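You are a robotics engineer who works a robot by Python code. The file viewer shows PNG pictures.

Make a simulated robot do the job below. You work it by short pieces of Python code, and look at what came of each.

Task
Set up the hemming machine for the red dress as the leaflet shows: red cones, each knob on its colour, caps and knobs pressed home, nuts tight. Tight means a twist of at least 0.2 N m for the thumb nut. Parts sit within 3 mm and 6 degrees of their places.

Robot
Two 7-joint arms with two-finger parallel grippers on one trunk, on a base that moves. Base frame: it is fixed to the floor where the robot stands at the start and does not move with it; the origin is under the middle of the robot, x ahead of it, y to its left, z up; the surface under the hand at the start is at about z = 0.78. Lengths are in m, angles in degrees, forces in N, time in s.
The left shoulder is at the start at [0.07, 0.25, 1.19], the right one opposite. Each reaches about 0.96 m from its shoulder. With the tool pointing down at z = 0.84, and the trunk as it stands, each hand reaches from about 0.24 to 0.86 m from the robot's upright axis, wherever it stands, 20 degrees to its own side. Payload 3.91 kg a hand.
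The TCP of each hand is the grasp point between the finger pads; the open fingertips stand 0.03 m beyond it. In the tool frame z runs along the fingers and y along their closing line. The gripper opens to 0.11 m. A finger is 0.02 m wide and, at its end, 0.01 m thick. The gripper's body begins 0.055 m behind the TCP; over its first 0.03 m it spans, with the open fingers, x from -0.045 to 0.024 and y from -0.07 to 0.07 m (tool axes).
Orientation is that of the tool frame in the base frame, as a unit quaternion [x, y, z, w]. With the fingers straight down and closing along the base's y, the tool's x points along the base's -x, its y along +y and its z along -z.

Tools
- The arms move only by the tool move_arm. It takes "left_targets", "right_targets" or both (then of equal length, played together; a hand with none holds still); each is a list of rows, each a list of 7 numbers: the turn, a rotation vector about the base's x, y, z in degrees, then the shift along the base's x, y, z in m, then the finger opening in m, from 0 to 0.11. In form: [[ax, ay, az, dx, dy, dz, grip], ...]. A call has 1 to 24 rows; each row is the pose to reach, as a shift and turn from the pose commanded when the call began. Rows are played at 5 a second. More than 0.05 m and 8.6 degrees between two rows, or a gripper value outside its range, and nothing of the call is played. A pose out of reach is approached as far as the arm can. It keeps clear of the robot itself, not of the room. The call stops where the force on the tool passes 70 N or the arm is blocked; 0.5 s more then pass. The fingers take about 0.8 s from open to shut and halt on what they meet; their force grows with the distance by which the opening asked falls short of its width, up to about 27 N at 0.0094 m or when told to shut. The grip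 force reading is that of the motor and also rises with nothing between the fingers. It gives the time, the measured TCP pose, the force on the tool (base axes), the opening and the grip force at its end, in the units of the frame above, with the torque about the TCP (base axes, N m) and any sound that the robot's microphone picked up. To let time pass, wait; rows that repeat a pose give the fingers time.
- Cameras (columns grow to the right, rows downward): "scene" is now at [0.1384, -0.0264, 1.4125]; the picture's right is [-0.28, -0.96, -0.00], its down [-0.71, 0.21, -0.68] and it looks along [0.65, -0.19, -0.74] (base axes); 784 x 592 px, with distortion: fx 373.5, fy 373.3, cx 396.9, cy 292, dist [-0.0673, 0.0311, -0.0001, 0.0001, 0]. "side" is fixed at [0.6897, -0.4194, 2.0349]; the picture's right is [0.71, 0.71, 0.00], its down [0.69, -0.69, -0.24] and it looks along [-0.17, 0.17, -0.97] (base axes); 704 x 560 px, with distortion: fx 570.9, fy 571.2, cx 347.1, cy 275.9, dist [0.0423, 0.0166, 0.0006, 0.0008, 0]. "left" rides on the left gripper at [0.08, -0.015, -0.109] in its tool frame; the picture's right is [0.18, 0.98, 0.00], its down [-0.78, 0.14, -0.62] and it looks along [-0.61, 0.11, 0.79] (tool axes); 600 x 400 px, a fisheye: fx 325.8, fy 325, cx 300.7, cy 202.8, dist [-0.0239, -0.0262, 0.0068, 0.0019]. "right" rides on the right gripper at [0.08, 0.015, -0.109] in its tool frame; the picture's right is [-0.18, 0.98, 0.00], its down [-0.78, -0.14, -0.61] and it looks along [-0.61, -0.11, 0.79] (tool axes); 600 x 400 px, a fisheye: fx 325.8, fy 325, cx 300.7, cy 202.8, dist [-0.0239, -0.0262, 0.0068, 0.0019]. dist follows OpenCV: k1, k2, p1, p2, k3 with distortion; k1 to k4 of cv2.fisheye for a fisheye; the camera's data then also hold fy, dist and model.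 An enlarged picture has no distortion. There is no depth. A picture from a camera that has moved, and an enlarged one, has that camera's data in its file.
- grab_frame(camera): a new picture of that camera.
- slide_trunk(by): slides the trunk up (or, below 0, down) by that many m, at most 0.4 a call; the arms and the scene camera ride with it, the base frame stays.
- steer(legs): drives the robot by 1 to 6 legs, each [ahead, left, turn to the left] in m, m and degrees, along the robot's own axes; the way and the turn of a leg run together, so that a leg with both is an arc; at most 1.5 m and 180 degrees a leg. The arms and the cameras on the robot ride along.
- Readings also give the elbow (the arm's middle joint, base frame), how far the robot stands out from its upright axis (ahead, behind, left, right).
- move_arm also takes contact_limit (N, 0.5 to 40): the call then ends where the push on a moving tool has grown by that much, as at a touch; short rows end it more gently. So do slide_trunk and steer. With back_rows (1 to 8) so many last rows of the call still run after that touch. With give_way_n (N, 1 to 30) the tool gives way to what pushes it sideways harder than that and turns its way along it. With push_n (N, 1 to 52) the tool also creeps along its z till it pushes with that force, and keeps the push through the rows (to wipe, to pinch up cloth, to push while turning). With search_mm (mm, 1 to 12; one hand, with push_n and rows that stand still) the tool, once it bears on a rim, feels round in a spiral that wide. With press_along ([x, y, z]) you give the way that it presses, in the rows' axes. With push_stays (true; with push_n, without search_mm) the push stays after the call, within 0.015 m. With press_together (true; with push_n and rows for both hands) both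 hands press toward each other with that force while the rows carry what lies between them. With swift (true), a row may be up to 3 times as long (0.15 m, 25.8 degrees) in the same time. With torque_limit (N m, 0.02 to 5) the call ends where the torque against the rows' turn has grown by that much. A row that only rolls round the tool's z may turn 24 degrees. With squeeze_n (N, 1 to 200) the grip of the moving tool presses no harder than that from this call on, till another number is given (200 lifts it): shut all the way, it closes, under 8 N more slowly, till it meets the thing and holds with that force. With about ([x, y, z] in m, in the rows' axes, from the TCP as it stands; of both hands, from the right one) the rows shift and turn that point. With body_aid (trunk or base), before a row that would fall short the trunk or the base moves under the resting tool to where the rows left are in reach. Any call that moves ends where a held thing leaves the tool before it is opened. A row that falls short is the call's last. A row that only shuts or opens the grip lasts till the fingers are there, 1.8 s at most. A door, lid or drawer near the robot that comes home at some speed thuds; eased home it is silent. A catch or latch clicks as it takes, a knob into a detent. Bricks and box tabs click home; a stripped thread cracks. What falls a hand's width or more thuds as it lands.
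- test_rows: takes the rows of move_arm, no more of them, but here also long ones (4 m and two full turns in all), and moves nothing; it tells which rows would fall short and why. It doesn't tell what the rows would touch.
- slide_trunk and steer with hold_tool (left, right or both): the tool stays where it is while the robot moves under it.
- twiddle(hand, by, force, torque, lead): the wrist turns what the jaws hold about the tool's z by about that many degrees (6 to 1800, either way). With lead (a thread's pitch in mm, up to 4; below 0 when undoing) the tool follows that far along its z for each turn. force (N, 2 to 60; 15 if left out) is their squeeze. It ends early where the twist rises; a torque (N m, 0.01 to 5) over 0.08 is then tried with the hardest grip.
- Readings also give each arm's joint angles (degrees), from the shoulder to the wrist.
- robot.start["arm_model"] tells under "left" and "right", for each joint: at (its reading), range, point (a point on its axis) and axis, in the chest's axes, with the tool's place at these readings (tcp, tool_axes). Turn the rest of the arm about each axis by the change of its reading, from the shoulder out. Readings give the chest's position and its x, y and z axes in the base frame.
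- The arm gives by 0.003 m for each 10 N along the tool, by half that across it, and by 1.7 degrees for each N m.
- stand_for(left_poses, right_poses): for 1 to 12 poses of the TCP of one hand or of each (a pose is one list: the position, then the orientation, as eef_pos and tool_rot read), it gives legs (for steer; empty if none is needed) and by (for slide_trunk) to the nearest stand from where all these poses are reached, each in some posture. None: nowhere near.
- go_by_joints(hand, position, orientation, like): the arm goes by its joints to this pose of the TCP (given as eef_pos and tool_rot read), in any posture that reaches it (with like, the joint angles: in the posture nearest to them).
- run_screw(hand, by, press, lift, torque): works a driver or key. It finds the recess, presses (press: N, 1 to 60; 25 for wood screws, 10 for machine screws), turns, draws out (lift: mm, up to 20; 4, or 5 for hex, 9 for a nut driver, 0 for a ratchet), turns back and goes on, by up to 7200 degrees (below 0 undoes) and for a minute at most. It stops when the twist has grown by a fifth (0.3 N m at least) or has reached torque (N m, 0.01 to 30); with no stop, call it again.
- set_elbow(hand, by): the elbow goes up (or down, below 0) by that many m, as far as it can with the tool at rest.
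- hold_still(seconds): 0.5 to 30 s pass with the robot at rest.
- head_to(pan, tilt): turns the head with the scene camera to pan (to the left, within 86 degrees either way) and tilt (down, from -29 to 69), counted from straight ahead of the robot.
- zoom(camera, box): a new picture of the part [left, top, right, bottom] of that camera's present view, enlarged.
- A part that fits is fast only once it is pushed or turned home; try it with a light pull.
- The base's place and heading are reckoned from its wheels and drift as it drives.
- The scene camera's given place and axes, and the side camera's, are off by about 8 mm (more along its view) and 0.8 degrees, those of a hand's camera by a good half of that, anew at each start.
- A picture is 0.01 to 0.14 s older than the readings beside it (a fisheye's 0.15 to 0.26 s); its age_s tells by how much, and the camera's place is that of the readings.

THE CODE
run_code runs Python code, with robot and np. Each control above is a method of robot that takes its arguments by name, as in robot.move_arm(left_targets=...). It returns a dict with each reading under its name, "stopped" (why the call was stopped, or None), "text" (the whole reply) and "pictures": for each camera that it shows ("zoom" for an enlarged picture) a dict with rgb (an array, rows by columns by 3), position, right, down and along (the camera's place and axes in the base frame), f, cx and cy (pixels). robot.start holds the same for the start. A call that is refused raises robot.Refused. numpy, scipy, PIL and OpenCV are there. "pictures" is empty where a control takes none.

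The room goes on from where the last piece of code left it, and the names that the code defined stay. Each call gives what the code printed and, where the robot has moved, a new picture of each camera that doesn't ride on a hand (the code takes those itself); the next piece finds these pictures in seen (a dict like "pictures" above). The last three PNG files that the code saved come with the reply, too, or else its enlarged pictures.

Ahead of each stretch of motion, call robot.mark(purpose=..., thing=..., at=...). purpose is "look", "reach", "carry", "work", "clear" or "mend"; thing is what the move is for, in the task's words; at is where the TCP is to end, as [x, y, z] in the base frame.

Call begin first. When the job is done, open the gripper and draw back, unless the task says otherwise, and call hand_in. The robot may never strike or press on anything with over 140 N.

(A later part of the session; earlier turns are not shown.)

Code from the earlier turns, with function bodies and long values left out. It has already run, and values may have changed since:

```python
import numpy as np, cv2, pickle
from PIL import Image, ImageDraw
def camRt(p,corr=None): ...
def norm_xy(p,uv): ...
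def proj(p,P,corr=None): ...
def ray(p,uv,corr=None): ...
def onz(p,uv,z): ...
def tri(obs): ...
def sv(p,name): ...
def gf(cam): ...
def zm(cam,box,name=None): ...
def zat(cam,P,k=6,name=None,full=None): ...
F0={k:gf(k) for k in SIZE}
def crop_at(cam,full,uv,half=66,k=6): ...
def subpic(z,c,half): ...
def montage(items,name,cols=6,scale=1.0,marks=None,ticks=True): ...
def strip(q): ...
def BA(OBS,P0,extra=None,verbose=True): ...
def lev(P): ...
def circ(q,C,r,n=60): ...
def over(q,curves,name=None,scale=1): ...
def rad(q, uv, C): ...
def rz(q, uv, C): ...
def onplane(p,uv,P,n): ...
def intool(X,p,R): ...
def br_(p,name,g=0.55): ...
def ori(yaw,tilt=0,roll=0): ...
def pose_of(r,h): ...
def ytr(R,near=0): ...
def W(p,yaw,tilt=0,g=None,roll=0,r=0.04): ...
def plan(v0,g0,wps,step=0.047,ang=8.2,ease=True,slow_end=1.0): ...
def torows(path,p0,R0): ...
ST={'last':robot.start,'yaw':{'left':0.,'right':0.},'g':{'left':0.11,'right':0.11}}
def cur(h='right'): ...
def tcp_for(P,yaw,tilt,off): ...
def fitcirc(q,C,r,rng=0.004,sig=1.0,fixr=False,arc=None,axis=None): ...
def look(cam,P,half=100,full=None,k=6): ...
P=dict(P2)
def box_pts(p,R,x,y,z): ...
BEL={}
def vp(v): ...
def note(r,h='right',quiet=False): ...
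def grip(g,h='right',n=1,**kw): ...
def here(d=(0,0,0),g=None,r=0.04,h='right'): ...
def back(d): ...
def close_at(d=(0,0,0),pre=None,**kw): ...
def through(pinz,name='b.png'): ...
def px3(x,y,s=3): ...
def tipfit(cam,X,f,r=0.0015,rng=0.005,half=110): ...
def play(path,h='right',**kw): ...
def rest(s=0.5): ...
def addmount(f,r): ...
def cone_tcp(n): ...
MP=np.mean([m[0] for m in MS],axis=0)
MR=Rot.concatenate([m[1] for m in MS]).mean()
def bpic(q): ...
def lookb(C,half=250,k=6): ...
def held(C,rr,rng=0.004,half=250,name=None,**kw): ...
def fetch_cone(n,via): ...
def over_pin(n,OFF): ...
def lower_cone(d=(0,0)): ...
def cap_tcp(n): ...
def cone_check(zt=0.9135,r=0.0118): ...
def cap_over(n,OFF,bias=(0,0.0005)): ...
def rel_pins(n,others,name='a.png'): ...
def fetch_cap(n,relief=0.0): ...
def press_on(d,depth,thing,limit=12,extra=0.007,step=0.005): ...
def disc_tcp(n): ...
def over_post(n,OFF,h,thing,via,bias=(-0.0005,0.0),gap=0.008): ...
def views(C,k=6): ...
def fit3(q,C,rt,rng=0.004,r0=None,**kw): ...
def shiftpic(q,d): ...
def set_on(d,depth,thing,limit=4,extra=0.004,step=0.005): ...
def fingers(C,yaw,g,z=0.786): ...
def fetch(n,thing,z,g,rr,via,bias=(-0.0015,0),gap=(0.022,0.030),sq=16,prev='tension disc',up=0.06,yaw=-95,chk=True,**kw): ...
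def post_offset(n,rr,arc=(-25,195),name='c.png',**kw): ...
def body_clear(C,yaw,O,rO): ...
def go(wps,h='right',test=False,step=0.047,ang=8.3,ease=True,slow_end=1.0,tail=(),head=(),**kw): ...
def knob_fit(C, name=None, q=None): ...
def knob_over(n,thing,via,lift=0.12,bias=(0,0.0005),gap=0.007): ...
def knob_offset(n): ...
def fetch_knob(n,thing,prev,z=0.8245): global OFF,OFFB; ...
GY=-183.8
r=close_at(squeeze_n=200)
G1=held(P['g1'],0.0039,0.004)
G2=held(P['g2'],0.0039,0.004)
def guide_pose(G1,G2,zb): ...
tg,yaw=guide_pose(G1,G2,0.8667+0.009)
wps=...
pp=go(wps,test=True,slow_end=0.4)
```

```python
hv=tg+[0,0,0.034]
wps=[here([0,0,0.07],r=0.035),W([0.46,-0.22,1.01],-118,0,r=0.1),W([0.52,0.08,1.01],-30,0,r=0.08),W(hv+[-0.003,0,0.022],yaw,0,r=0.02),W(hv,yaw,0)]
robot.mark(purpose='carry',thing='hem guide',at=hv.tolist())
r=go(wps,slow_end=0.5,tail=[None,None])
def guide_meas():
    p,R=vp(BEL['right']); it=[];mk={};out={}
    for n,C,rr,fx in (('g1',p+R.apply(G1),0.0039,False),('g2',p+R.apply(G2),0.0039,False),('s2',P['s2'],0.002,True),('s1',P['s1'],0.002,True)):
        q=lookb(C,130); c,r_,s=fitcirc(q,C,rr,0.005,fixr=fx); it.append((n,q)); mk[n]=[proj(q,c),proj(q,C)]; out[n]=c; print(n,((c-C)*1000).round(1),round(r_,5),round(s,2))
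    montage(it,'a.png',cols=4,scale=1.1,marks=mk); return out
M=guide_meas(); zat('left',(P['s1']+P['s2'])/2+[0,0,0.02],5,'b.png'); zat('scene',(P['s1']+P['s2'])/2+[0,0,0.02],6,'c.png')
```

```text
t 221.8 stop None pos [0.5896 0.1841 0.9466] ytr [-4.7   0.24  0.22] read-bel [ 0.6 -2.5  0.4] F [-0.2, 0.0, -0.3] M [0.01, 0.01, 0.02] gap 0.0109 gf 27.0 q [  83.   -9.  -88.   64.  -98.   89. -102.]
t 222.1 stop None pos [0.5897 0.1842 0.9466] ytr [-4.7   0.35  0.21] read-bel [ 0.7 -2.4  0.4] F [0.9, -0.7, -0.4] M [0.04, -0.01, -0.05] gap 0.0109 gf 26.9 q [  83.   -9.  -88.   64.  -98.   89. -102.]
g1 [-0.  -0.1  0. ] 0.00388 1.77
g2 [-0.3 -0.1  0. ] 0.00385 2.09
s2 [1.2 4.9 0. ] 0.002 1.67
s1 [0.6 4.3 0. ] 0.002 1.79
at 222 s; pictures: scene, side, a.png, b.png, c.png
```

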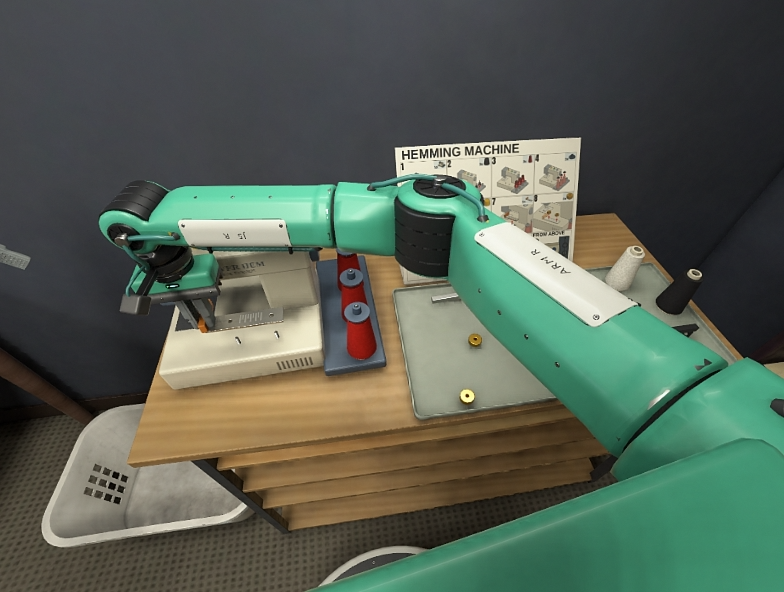

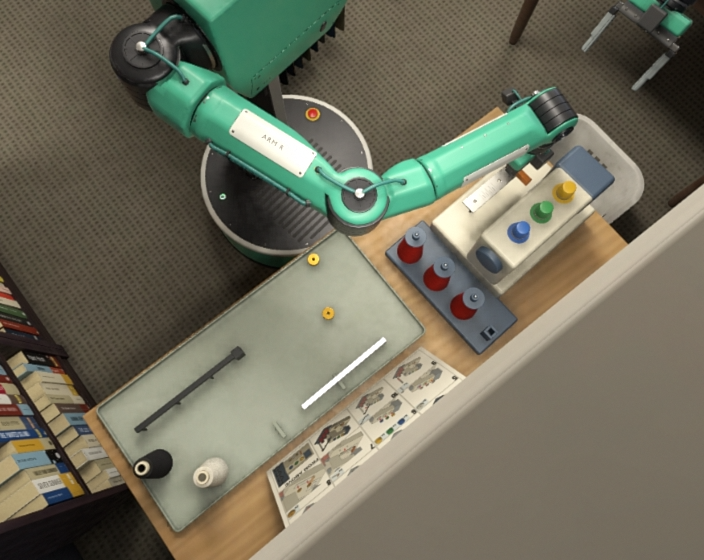

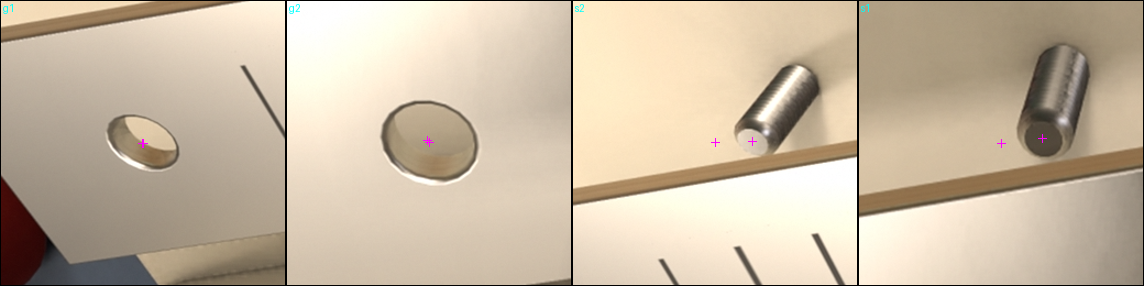

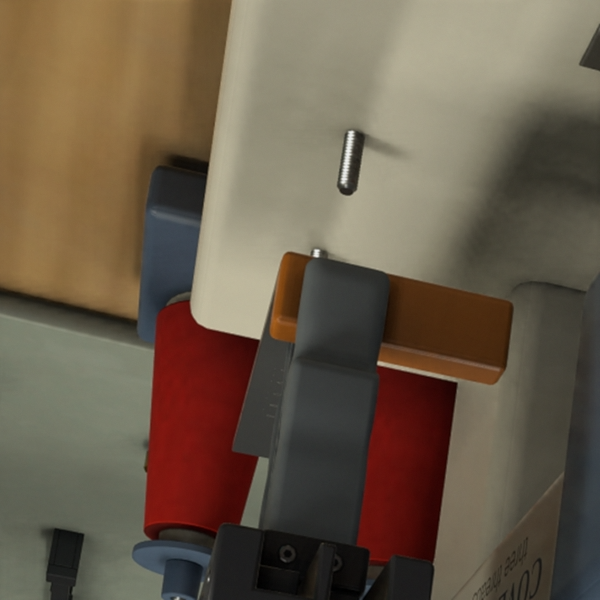

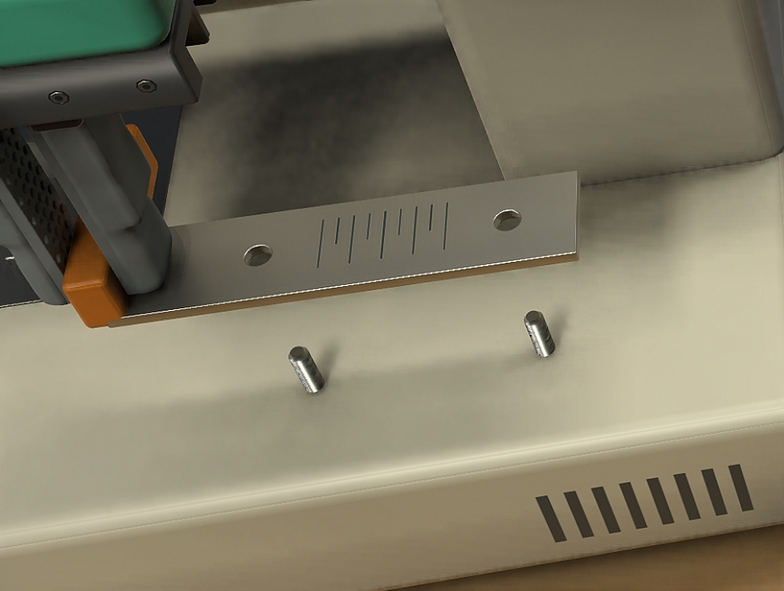

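```python
qs=zat('scene',(P['s1']+P['s2'])/2+[0,0,0.02],6)
for h,s,uh,us in (('g1','s2',(507,219.5),(533,316)),('g2','s1',(258,255.5),(298,352))):
    S=onz(qs,us,P[s][2]); H=onz(qs,uh,M[h][2]); print(s,'scene stud-model',((S-P[s])*1000).round(1),'needed',((S-H)*1000).round(1),'hand needed',((M[s]-M[h])*1000).round(1))
    qd=look('side',H,100); c,r_,sc=fitcirc(qd,H,0.0039,0.005,fixr=True); print('   side hole',c,sc,'needed',((P[s]-c)*1000).round(1), tri([(qd,proj(qd,c)),(qs,proj(qs,H-(S-P[s])))]))
```

```text
s2 scene stud-model [-0.4 -0.2  0. ] needed [ -0.3   3.3 -46. ] hand needed [  1.2   4.9 -46. ]
   side hole [0.5789 0.0749 0.9127] 2.4219786396925524 needed [  1.8   3.2 -46. ] (array([0.5791, 0.0742, 0.9147]), [np.float64(0.2), np.float64(0.2)])
s1 scene stud-model [-0.5 -0.4  0. ] needed [ -0.5   3.  -46. ] hand needed [  1.    4.5 -46. ]
   side hole [0.5846 0.1443 0.9127] 1.8225060045787775 needed [  1.7   3.5 -46. ] (array([0.5848, 0.1437, 0.9147]), [np.float64(0.4), np.float64(0.4)])
at 222 s; pictures: 647_zoom.png, 649_zoom.png, 651_zoom.png
```

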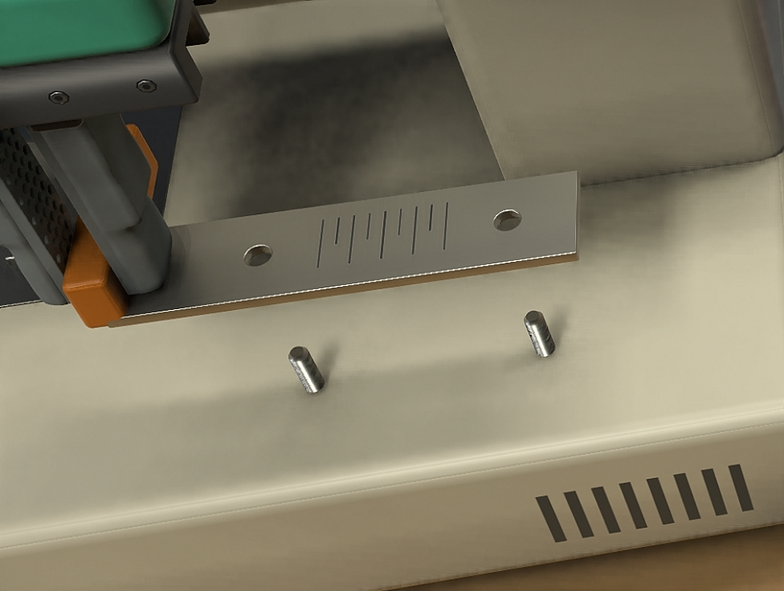

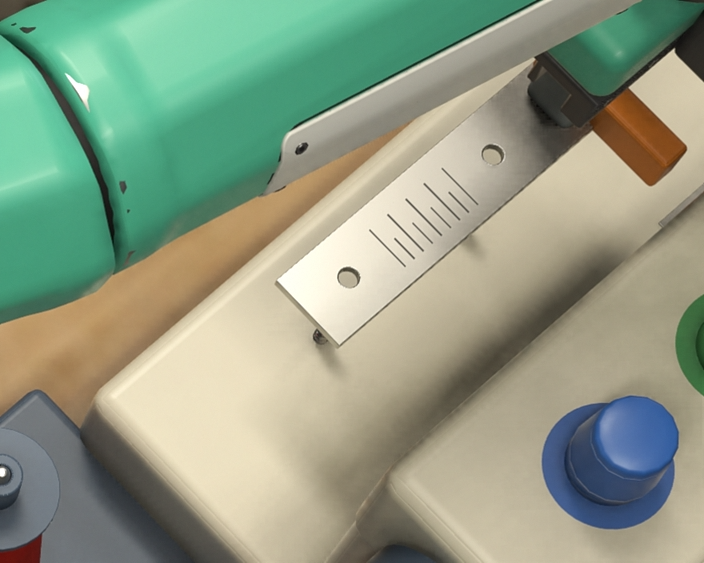

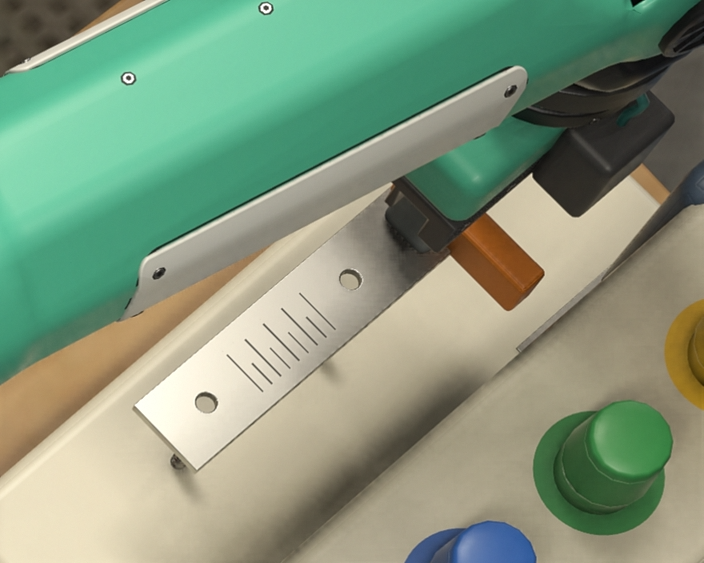

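```python
robot.mark(purpose='carry',thing='hem guide',at=(BEL['right'][:3]+[0.0014,0.0041,-0.061]).tolist())
r=go([here([0.0014,0.0041,-0.015],r=0.008),here([0.0014,0.0041,-0.040])],step=0.014)
def guide_tri(zh):
    fs=gf('scene'); fd=gf('side'); out=[]; it=[];mk={}
    q=look('scene',P['p1'],100,fs)
    for s in ('s2','s1'):
        H=np.r_[P[s][:2],zh]; o=[]
        for cam,f in (('scene',fs),('side',fd)):
            q=look(cam,H,70,f); c,r_,sc=fitcirc(q,H,0.0039,0.003,fixr=True); o.append((q,proj(q,c))); it.append((s+cam,q)); mk[s+cam]=[proj(q,c),proj(q,H)]
        X,e=tri(o); print(s,'needed',((P[s]-X)*1000).round(1),e); out.append(P[s]-X)
    montage(it,'a.png',cols=4,scale=2,marks=mk); return np.array(out)
dd=guide_tri(0.8747); zat('scene',(P['s1']+P['s2'])/2,6,'c.png')
```

```text
t 223.3 stop None pos [0.5932 0.1912 0.9056] ytr [-4.7   0.24  0.22] read-bel [ 2.8  0.5 -0.6] F [0.0, 0.0, -1.2] M [0.03, -0.01, 0.01] gap 0.0109 gf 27.0 q [  80.  -11.  -90.   61. -100.   86. -104.]
s2 needed [-0.6 -1.9 -5.7] [np.float64(0.0), np.float64(0.0)]
s1 needed [-0.7 -1.6 -6.2] [np.float64(0.0), np.float64(0.0)]
at 223 s; pictures: scene, side, a.png, c.png
```

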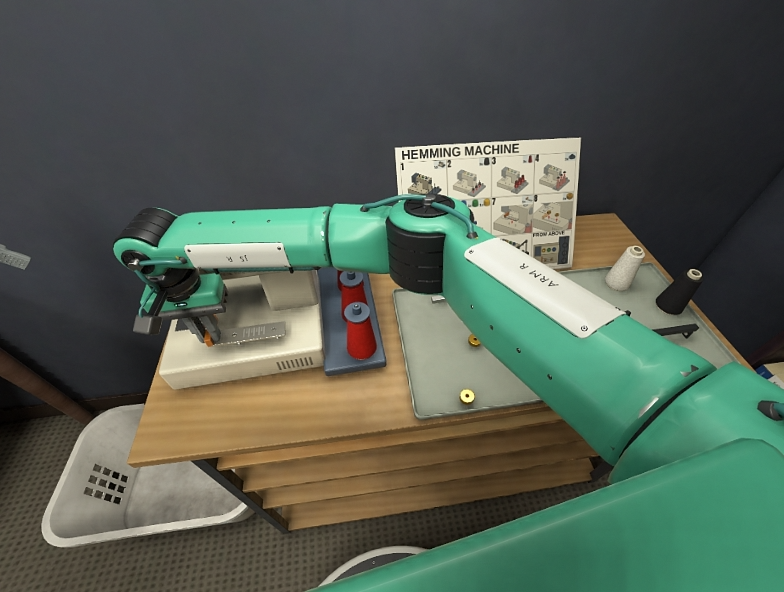

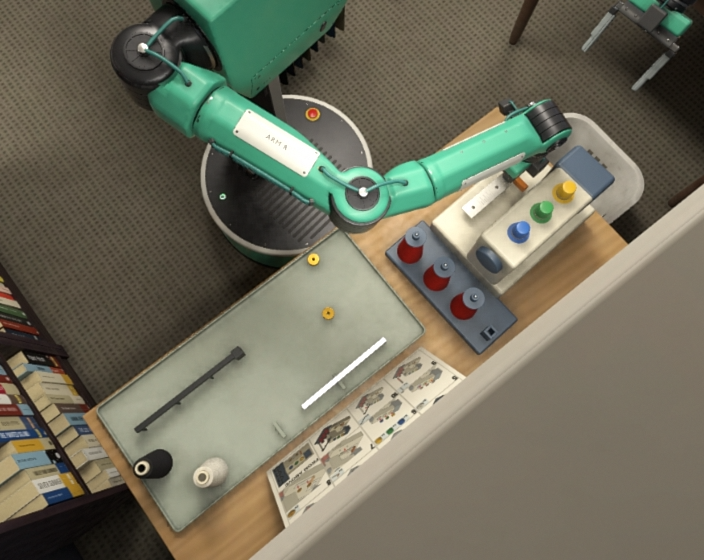

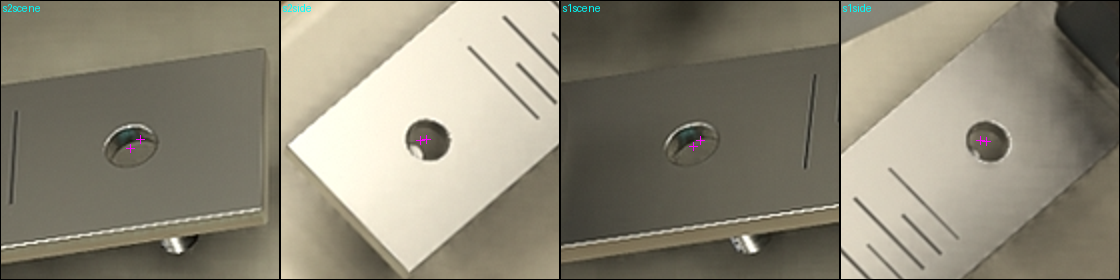

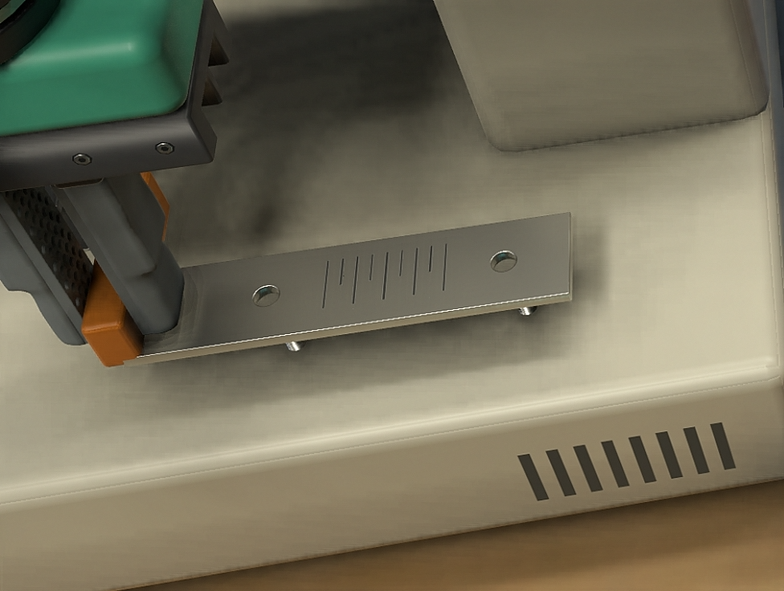

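```python
b=BEL['right'].copy(); z0=b[2]
path=np.array([np.r_[b[:3]+[-0.0006,-0.0016,dz],b[3:],0] for dz in (0,-0.002,-0.006,-0.011,-0.016,-0.021,-0.025)])
r=play(path,contact_limit=5); print(z0-BEL['right'][2])
zat('scene',(P['s1']+P['s2'])/2,6,'c.png'); zat('left',(P['s1']+P['s2'])/2,6,'b.png')
```

```text
t 225.3 stop stopped in row 7 (right hand): the force on the tool changed by as much as was asked; the commanded pose now lies on the row's line, as far along as the tool got pos [0.5923 0.1884 0.8858] ytr [-4.7   0.12  0.22] read-bel [ 2.5 -0.7 -0.6] F [0.9, 3.1, 0.9] M [0.0, -0.06, 0.0] gap 0.0109 gf 26.9 q [  78.  -10.  -92.   60. -100.   84. -104.]
   TEXT: ["stopped in row 7 (right hand): the force on the tool changed by as much as was asked; the commanded pose now lies on the row's line, as far along as the tool got"]
0.019775510204081637
at 225 s; pictures: scene, side, c.png, b.png
```

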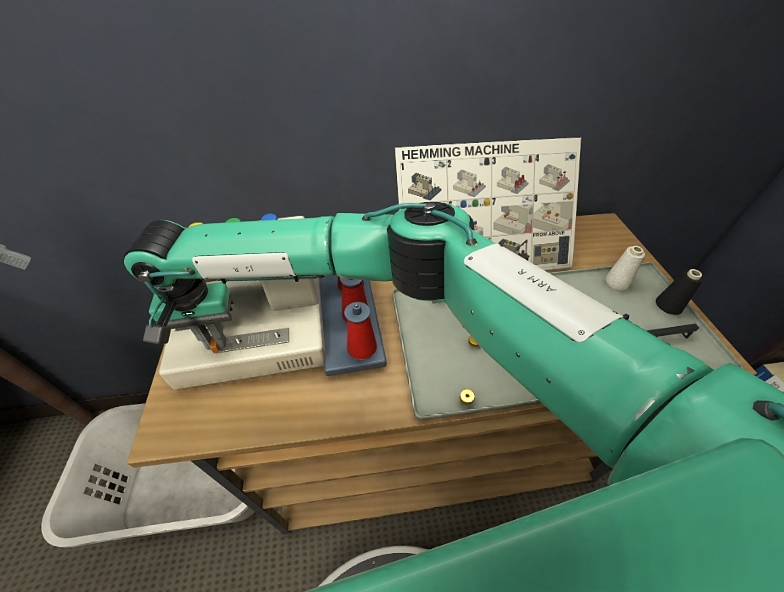

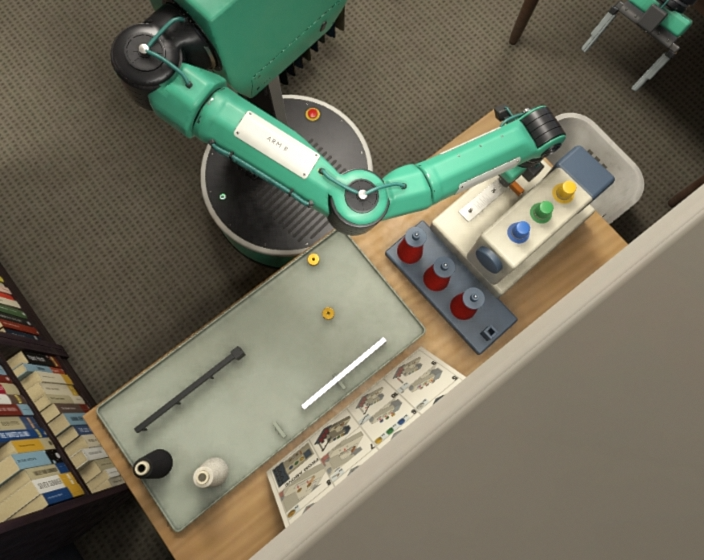

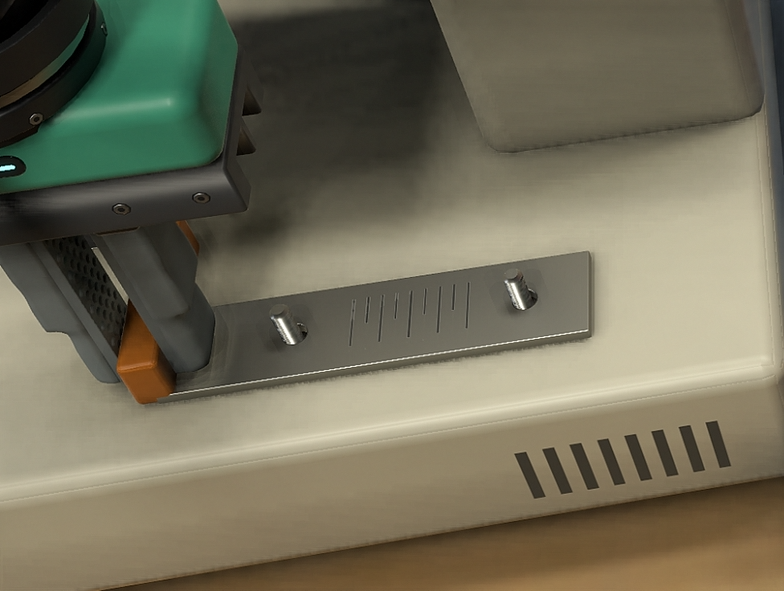

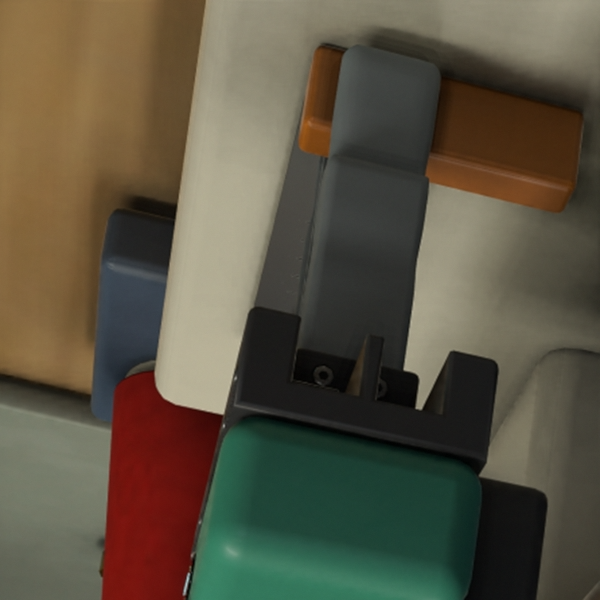

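```python
robot.mark(purpose='clear',thing='hem guide',at=(BEL['right'][:3]+[0,0,0.06]).tolist())
grip(0.024)
tg=np.r_[P['n1'][:2]+[-0.0005,0],0.8195]
wps=[here([-0.004,0,0.06],r=0.035),W([0.47,0.03,0.98],-5,0,0.038,r=0.08),W(tg+[0,0,0.11],-5,0,0.038,r=0.06),W(tg,-5,0,0.038)]
robot.mark(purpose='reach',thing='thumb nut',at=tg.tolist())
r=go(wps,step=0.046,slow_end=0.35,tail=[None])
o=held(P['n1'],0.0123,0.005,name='a.png'); zat('scene',(P['s1']+P['s2'])/2+[0.02,0,0.03],4,'c.png'); zat('left',P['n2'],6,'b.png')
qs=zat('scene',[0.65,0.1,0.97],5); qd=zat('side',[0.65,0.1,0.97],5); ql=zat('left',[0.65,0.1,0.97],3)
```

```text
t 226.3 stop None pos [0.5919 0.1864 0.8853] ytr [-4.7   0.12  0.11] read-bel [ 2.1 -2.7 -1.1] F [0.6, -0.4, 0.7] M [0.0, 0.02, 0.0] gap 0.0241 gf 0.1 q [  78.  -10.  -92.   60. -100.   84. -104.]
t 230.4 stop None pos [ 0.4026 -0.2312  0.8196] ytr [-4.81  0.    0.11] read-bel [ 2.6 -1.1  0.1] F [-0.7, -0.3, -0.6] M [-0.02, 0.0, 0.06] gap 0.037 gf 0.2 q [  66.   57.  -96.  127. -117.   78. -101.]
seen [ 0.3975 -0.2276  0.7982] d [-3.   2.5  0. ] r 0.01214 score 1.64 tool [0.0027 0.0023 0.0213]
at 230 s; pictures: scene, side, a.png, c.png, b.png
```

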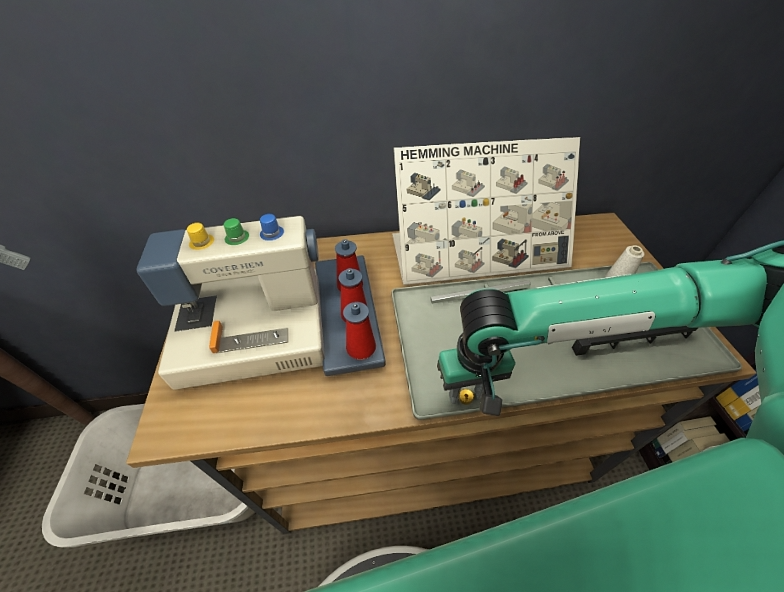

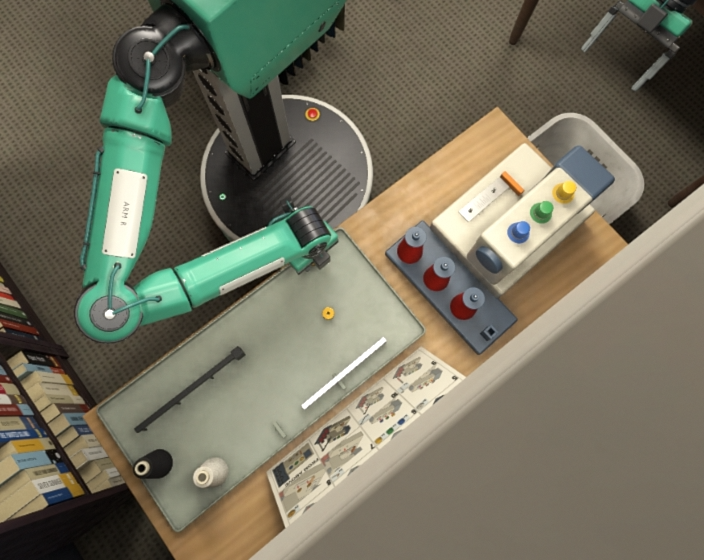

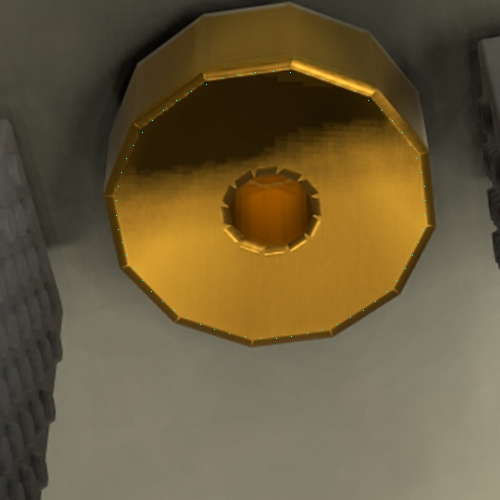

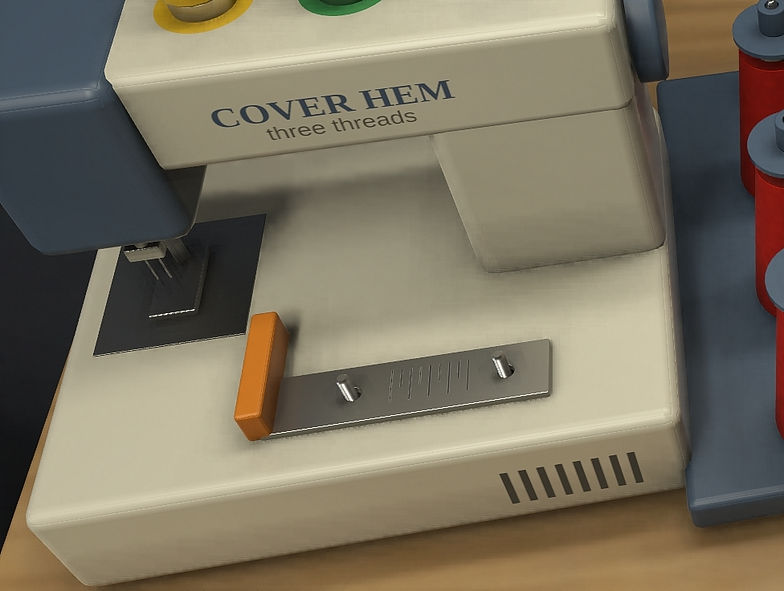

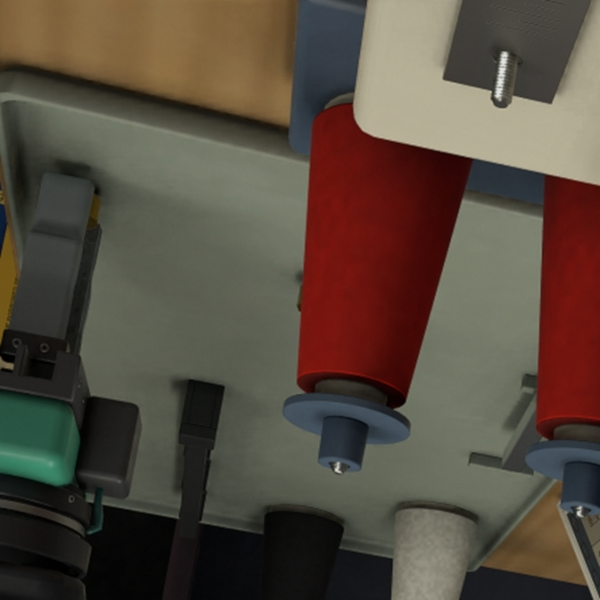

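```python
def toolpic(q): M=MR.as_matrix(); return dict(q,position=MP,right=M[:,0],down=M[:,1],along=M[:,2])
im=Image.fromarray(F0['right']['rgb'])
a=im.crop((160,140,230,210)).resize((560,560),Image.BICUBIC); b=im.crop((395,105,465,175)).resize((560,560),Image.BICUBIC)
t0=toolpic(F0['right']); M=Image.new('RGB',(1120,560)); M.paste(a,(0,0)); M.paste(b,(560,0)); d=ImageDraw.Draw(M)
for s,ox,oy,px in ((-1,160,140,0),(1,395,105,560)):
    for x in (-0.01,0.01):
        for z in np.linspace(0.0,0.03,16):
            u=(proj(t0,np.array([x,s*0.055+0.001,z]))-[ox,oy]+0.5)*8+[px,0]; d.ellipse([u[0]-1,u[1]-1,u[0]+1,u[1]+1],fill=(0,255,255))
M.save('a.png')
q=zm('right',[220,90,400,270]); t1=toolpic(q); g=ST['last']['right_finger_gap']/2
over(q,[proj(t1,np.array([[x,s*g+0.001,z] for z in np.linspace(-0.02,0.03,30)])) for s in (-1,1) for x in (-0.01,0.01)],'b.png',scale=1.5)
qs=zat('scene',[0.65,0.1,0.92],4); n=np.array([np.cos(np.radians(4.6)),-np.sin(np.radians(4.6)),0])
sv(qs,'c.png')
```

```text
at 230 s; pictures: a.png, b.png, c.png
```

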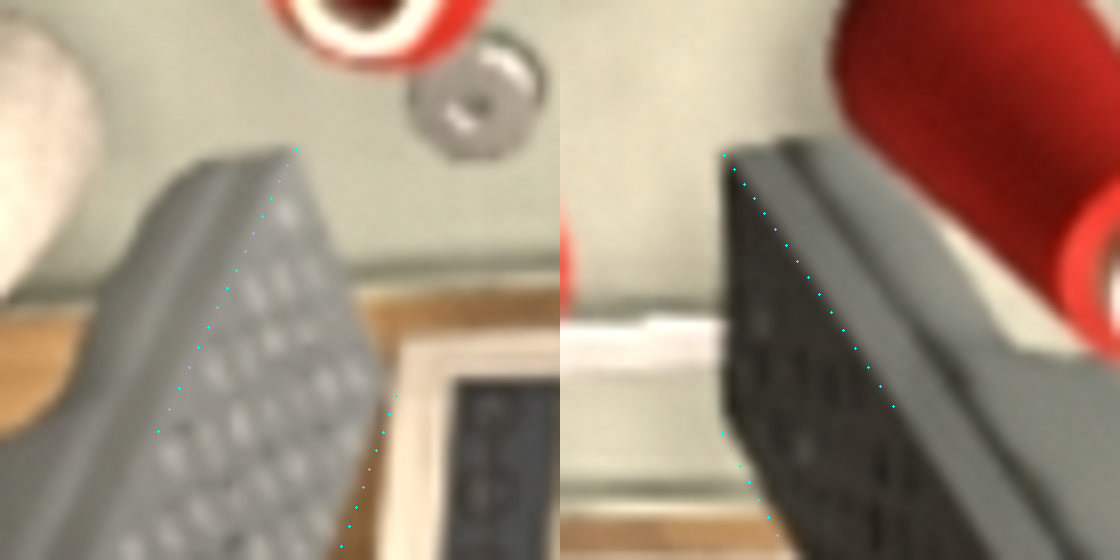

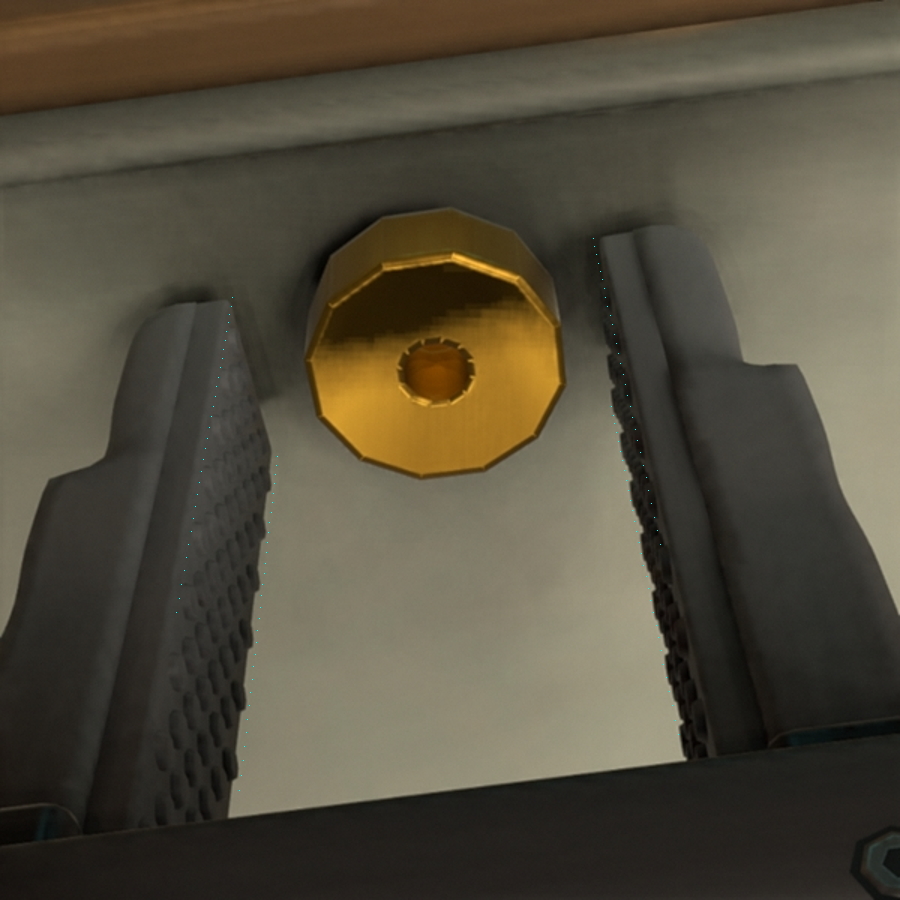

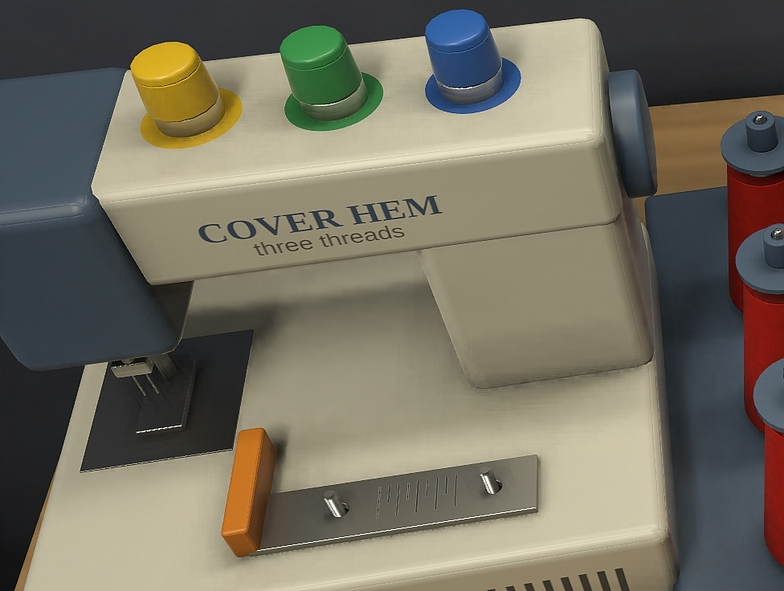

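```python
print('column foot',[(onz(qs,u,0.8482)-P['s2'])@n for u in ((490,388),(640,366))],'top edge',[(onz(qs,u,1.0)-P['s2'])@n for u in ((130,191),(580,146))])
r=close_at([-0.0028,0.0013,-0.001],squeeze_n=16); assert 0.022<r['right_finger_gap']<0.028
OFF=held(P['n1']+[-0.003,0.002,0],0.0123,0.004)
NY=42
def nut_over(s,via):
    tg=tcp_for(P[s]+[0.0005,0.001,0.014+0.008],NY,0,OFF)
    wps=[here([0,0,0.10],r=0.06)]+via+[W(tg+[-0.015,0,0.07],NY,0,r=0.04),W(tg+[0,0,0.02],NY,0,r=0.012),W(tg,NY,0)]
    go(wps,test=True)
    robot.mark(purpose='carry',thing='thumb nut',at=tg.tolist())
    return go(wps,step=0.045,slow_end=0.35,tail=[None,None])
r=nut_over('s2',[W([0.47,-0.05,1.01],20,0,r=0.08)])
zat('scene',P['s2'],6,'a.png'); zat('left',P['s2'],6,'b.png'); zat('right',P['s2'],3,'c.png')
```

```text
column foot [np.float64(0.06589813612901621), np.float64(0.0660749196162661)] top edge [np.float64(0.06893227225519082), np.float64(0.06181710533050892)]
t 231.3 stop None pos [ 0.4009 -0.2291  0.8197] ytr [-4.93  0.11 -0.  ] read-bel [ 3.7 -0.3  1.2] F [0.4, 0.5, -0.2] M [0.01, 0.0, -0.01] gap 0.0255 gf 16.4 q [  66.   56.  -97.  128. -117.   78. -100.]
seen [ 0.3978 -0.2278  0.7982] d [0.3 0.3 0. ] r 0.01228 score 1.33 tool [-0.0005  0.0011  0.0203]
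13 rows: every row is in reach
t 234.8 stop None pos [0.5849 0.0793 0.907 ] ytr [42.09 -0.08  0.21] read-bel [ 3.3  1.3 -2. ] F [-0.1, 0.5, -0.1] M [-0.01, 0.01, -0.01] gap 0.0255 gf 15.6 q [  80.    6.  -91.   80.  -99.   86. -148.]
at 235 s; pictures: scene, side, a.png, b.png, c.png
```

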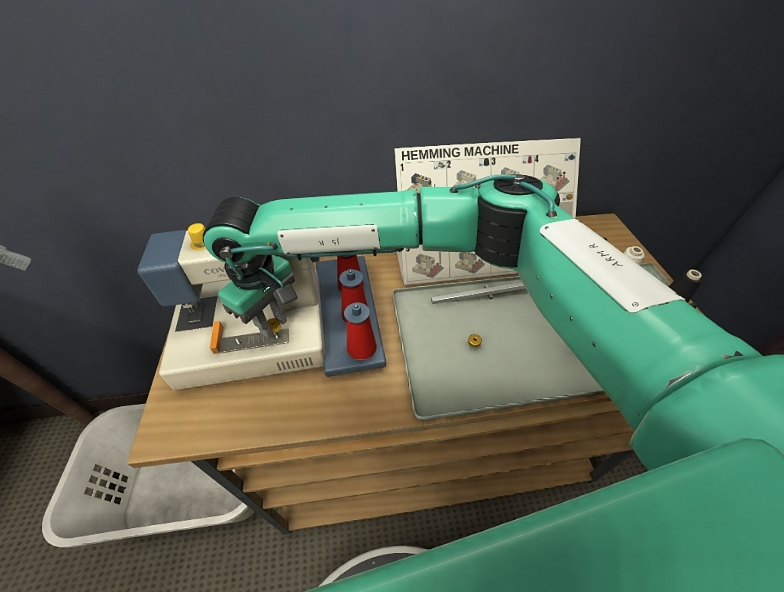

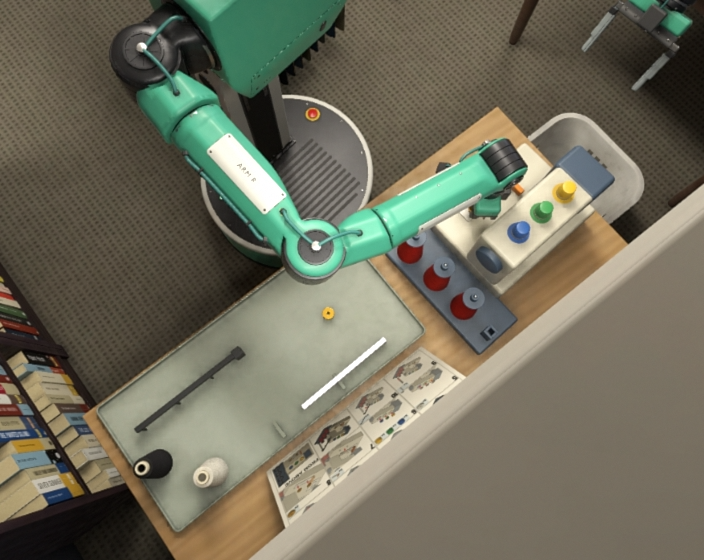

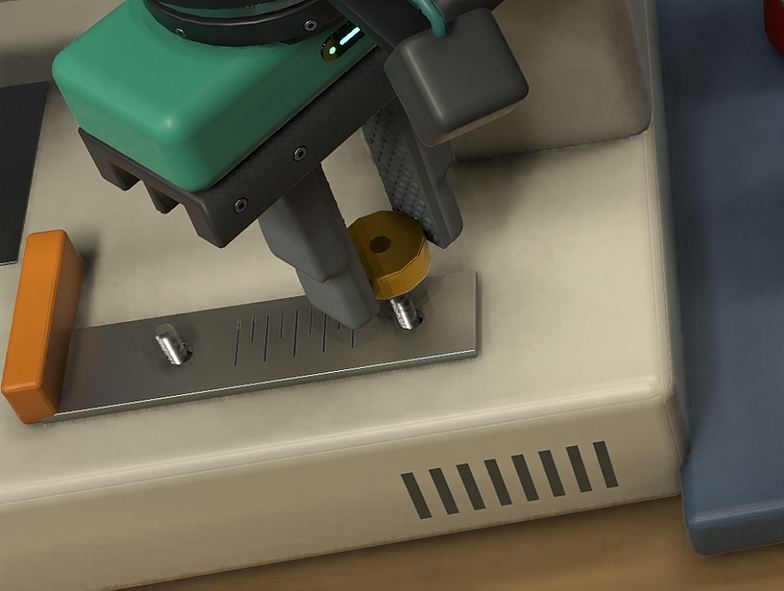

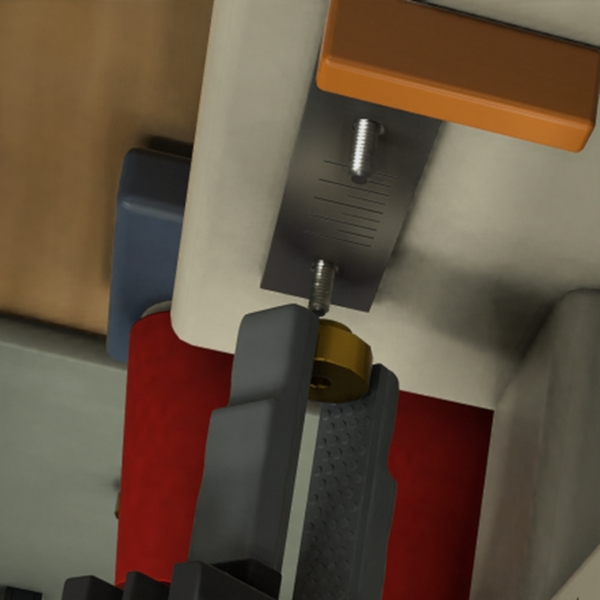

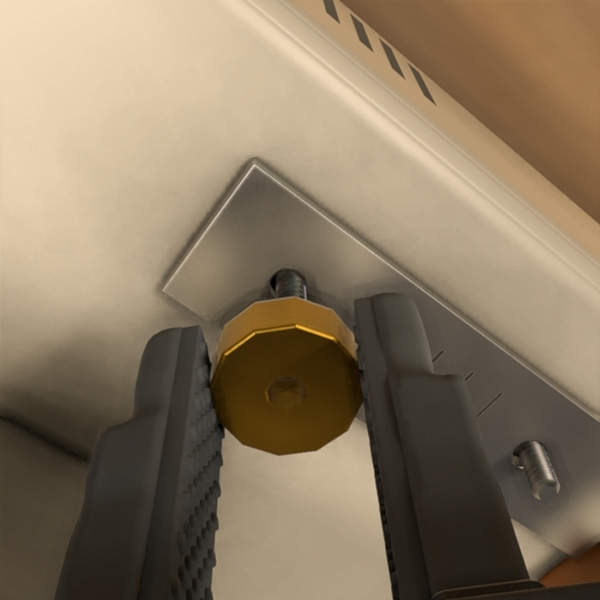

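```python
qs=zat('scene',P['s2'],6); ql=zat('left',P['s2'],6)
def reg(q,uv,X):
    # shift the camera so that the known point X falls on uv
    t,d=ray(q,uv); v=X-t; return shiftpic(q,v-d*(v@d))
p,R=vp(BEL['right']); D=p+R.apply(OFF)
qn=lookb(D,220); cn,rn,s=fitcirc(qn,D,0.0123,0.003); print('nut',(cn-D)*1000,rn)
q1=lookb(P['s1'],130); c1,_,s=fitcirc(q1,P['s1'],0.002,0.005,fixr=True); print('s1',(c1-P['s1'])*1000,s)
over(q1,[proj(q1,c1),proj(q1,P['s1'])],'a.png',scale=2)
print('hand needed',(c1-P['s1']+P['s2']-cn)*1000)
a=reg(qs,(164,329),P['s1']); b=reg(ql,(318,311),P['s2']); c=shiftpic(qn,P['s1']-c1)
for obs in ([(a,(380,244.5)),(b,(319,382))],[(a,(380,244.5)),(b,(319,382)),(c,proj(qn,cn))]):
    X,e=tri(obs); print('needed',(P['s2']-X)*1000,e)
```

```text
nut [0.1274 0.0694 0.    ] 0.012864950711390903
s1 [-4.2635 -4.3094  0.    ] 1.070539654775014
hand needed [ -4.8908  -5.3788 -22.    ]
needed [ -3.229   -0.5481 -20.7402] [np.float64(0.1), np.float64(0.1)]
needed [ -3.4427  -2.7577 -22.0822] [np.float64(2.5), np.float64(0.4), np.float64(2.6)]
at 235 s; pictures: a.png
```

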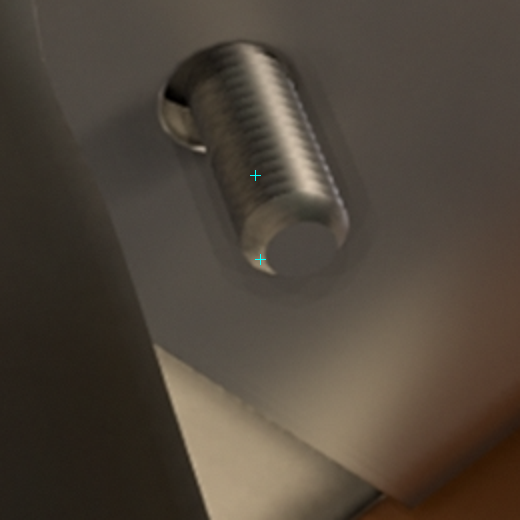

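```python
c1=onz(q1,px3(301,249,2),P['s1'][2]); print((c1-P['s1'])*1000,'hand needed',(c1-P['s1']+P['s2']-cn)*1000)
c=shiftpic(qn,P['s1']-c1)
X,e=tri([(a,(380,244.5)),(b,(319,382)),(c,proj(qn,cn))]); print('needed',(P['s2']-X)*1000,e)
s_=subpic(ql,(319,350),60); over(s_,[proj(s_,P['s2']),np.array([[319-259,382-290]]),np.array([[318-259,311-290]])],'a.png',scale=5)
s_=subpic(qs,(390,280),60); over(s_,[np.array([[380-330,244.5-220]])],'b.png',scale=5)
```

```text
[-1.7527  1.3778  0.    ] hand needed [ -2.3801   0.3084 -22.    ]
needed [ -3.2118  -0.3769 -20.636 ] [np.float64(0.2), np.float64(0.0), np.float64(0.2)]
at 235 s; pictures: a.png, b.png
```

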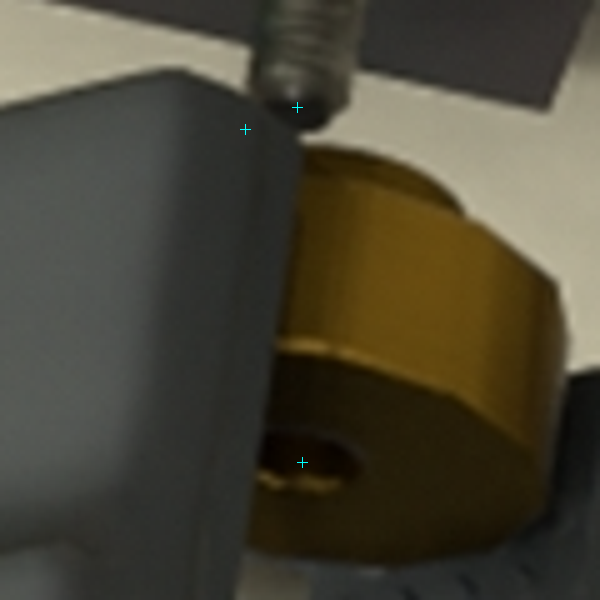

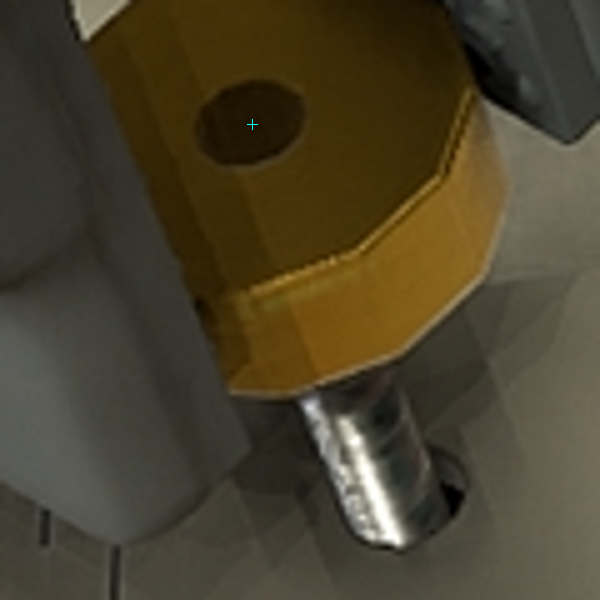

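```python
robot.mark(purpose='carry',thing='thumb nut',at=(BEL['right'][:3]+[-0.003,-0.0004,-0.012]).tolist())
b=BEL['right'].copy(); z0=b[2]
path=np.array([np.r_[b[:3]+[-0.003,-0.0004,dz],b[3:],0] for dz in (-0.001,-0.003,-0.006,-0.009,-0.012,-0.016,-0.020,-0.024)])
r=play(path,contact_limit=4); print(z0-BEL['right'][2])
qs=zat('scene',P['s2'],6,'a.png'); ql=zat('left',P['s2'],6,'b.png')
```

```text
t 236.4 stop stopped in row 6 (right hand): the force on the tool changed by as much as was asked; the commanded pose now lies on the row's line, as far along as the tool got pos [0.582  0.0778 0.9018] ytr [42.09 -0.19  0.17] read-bel [ 3.4  0.2 -2. ] F [0.8, 2.0, 0.0] M [0.08, -0.01, 0.01] gap 0.0255 gf 15.4 q [  80.    7.  -92.   81. -100.   85. -147.]
   TEXT: ["stopped in row 6 (right hand): the force on the tool changed by as much as was asked; the commanded pose now lies on the row's line, as far along as the tool got"]
0.005204081632653068
at 236 s; pictures: scene, side, a.png, b.png
```

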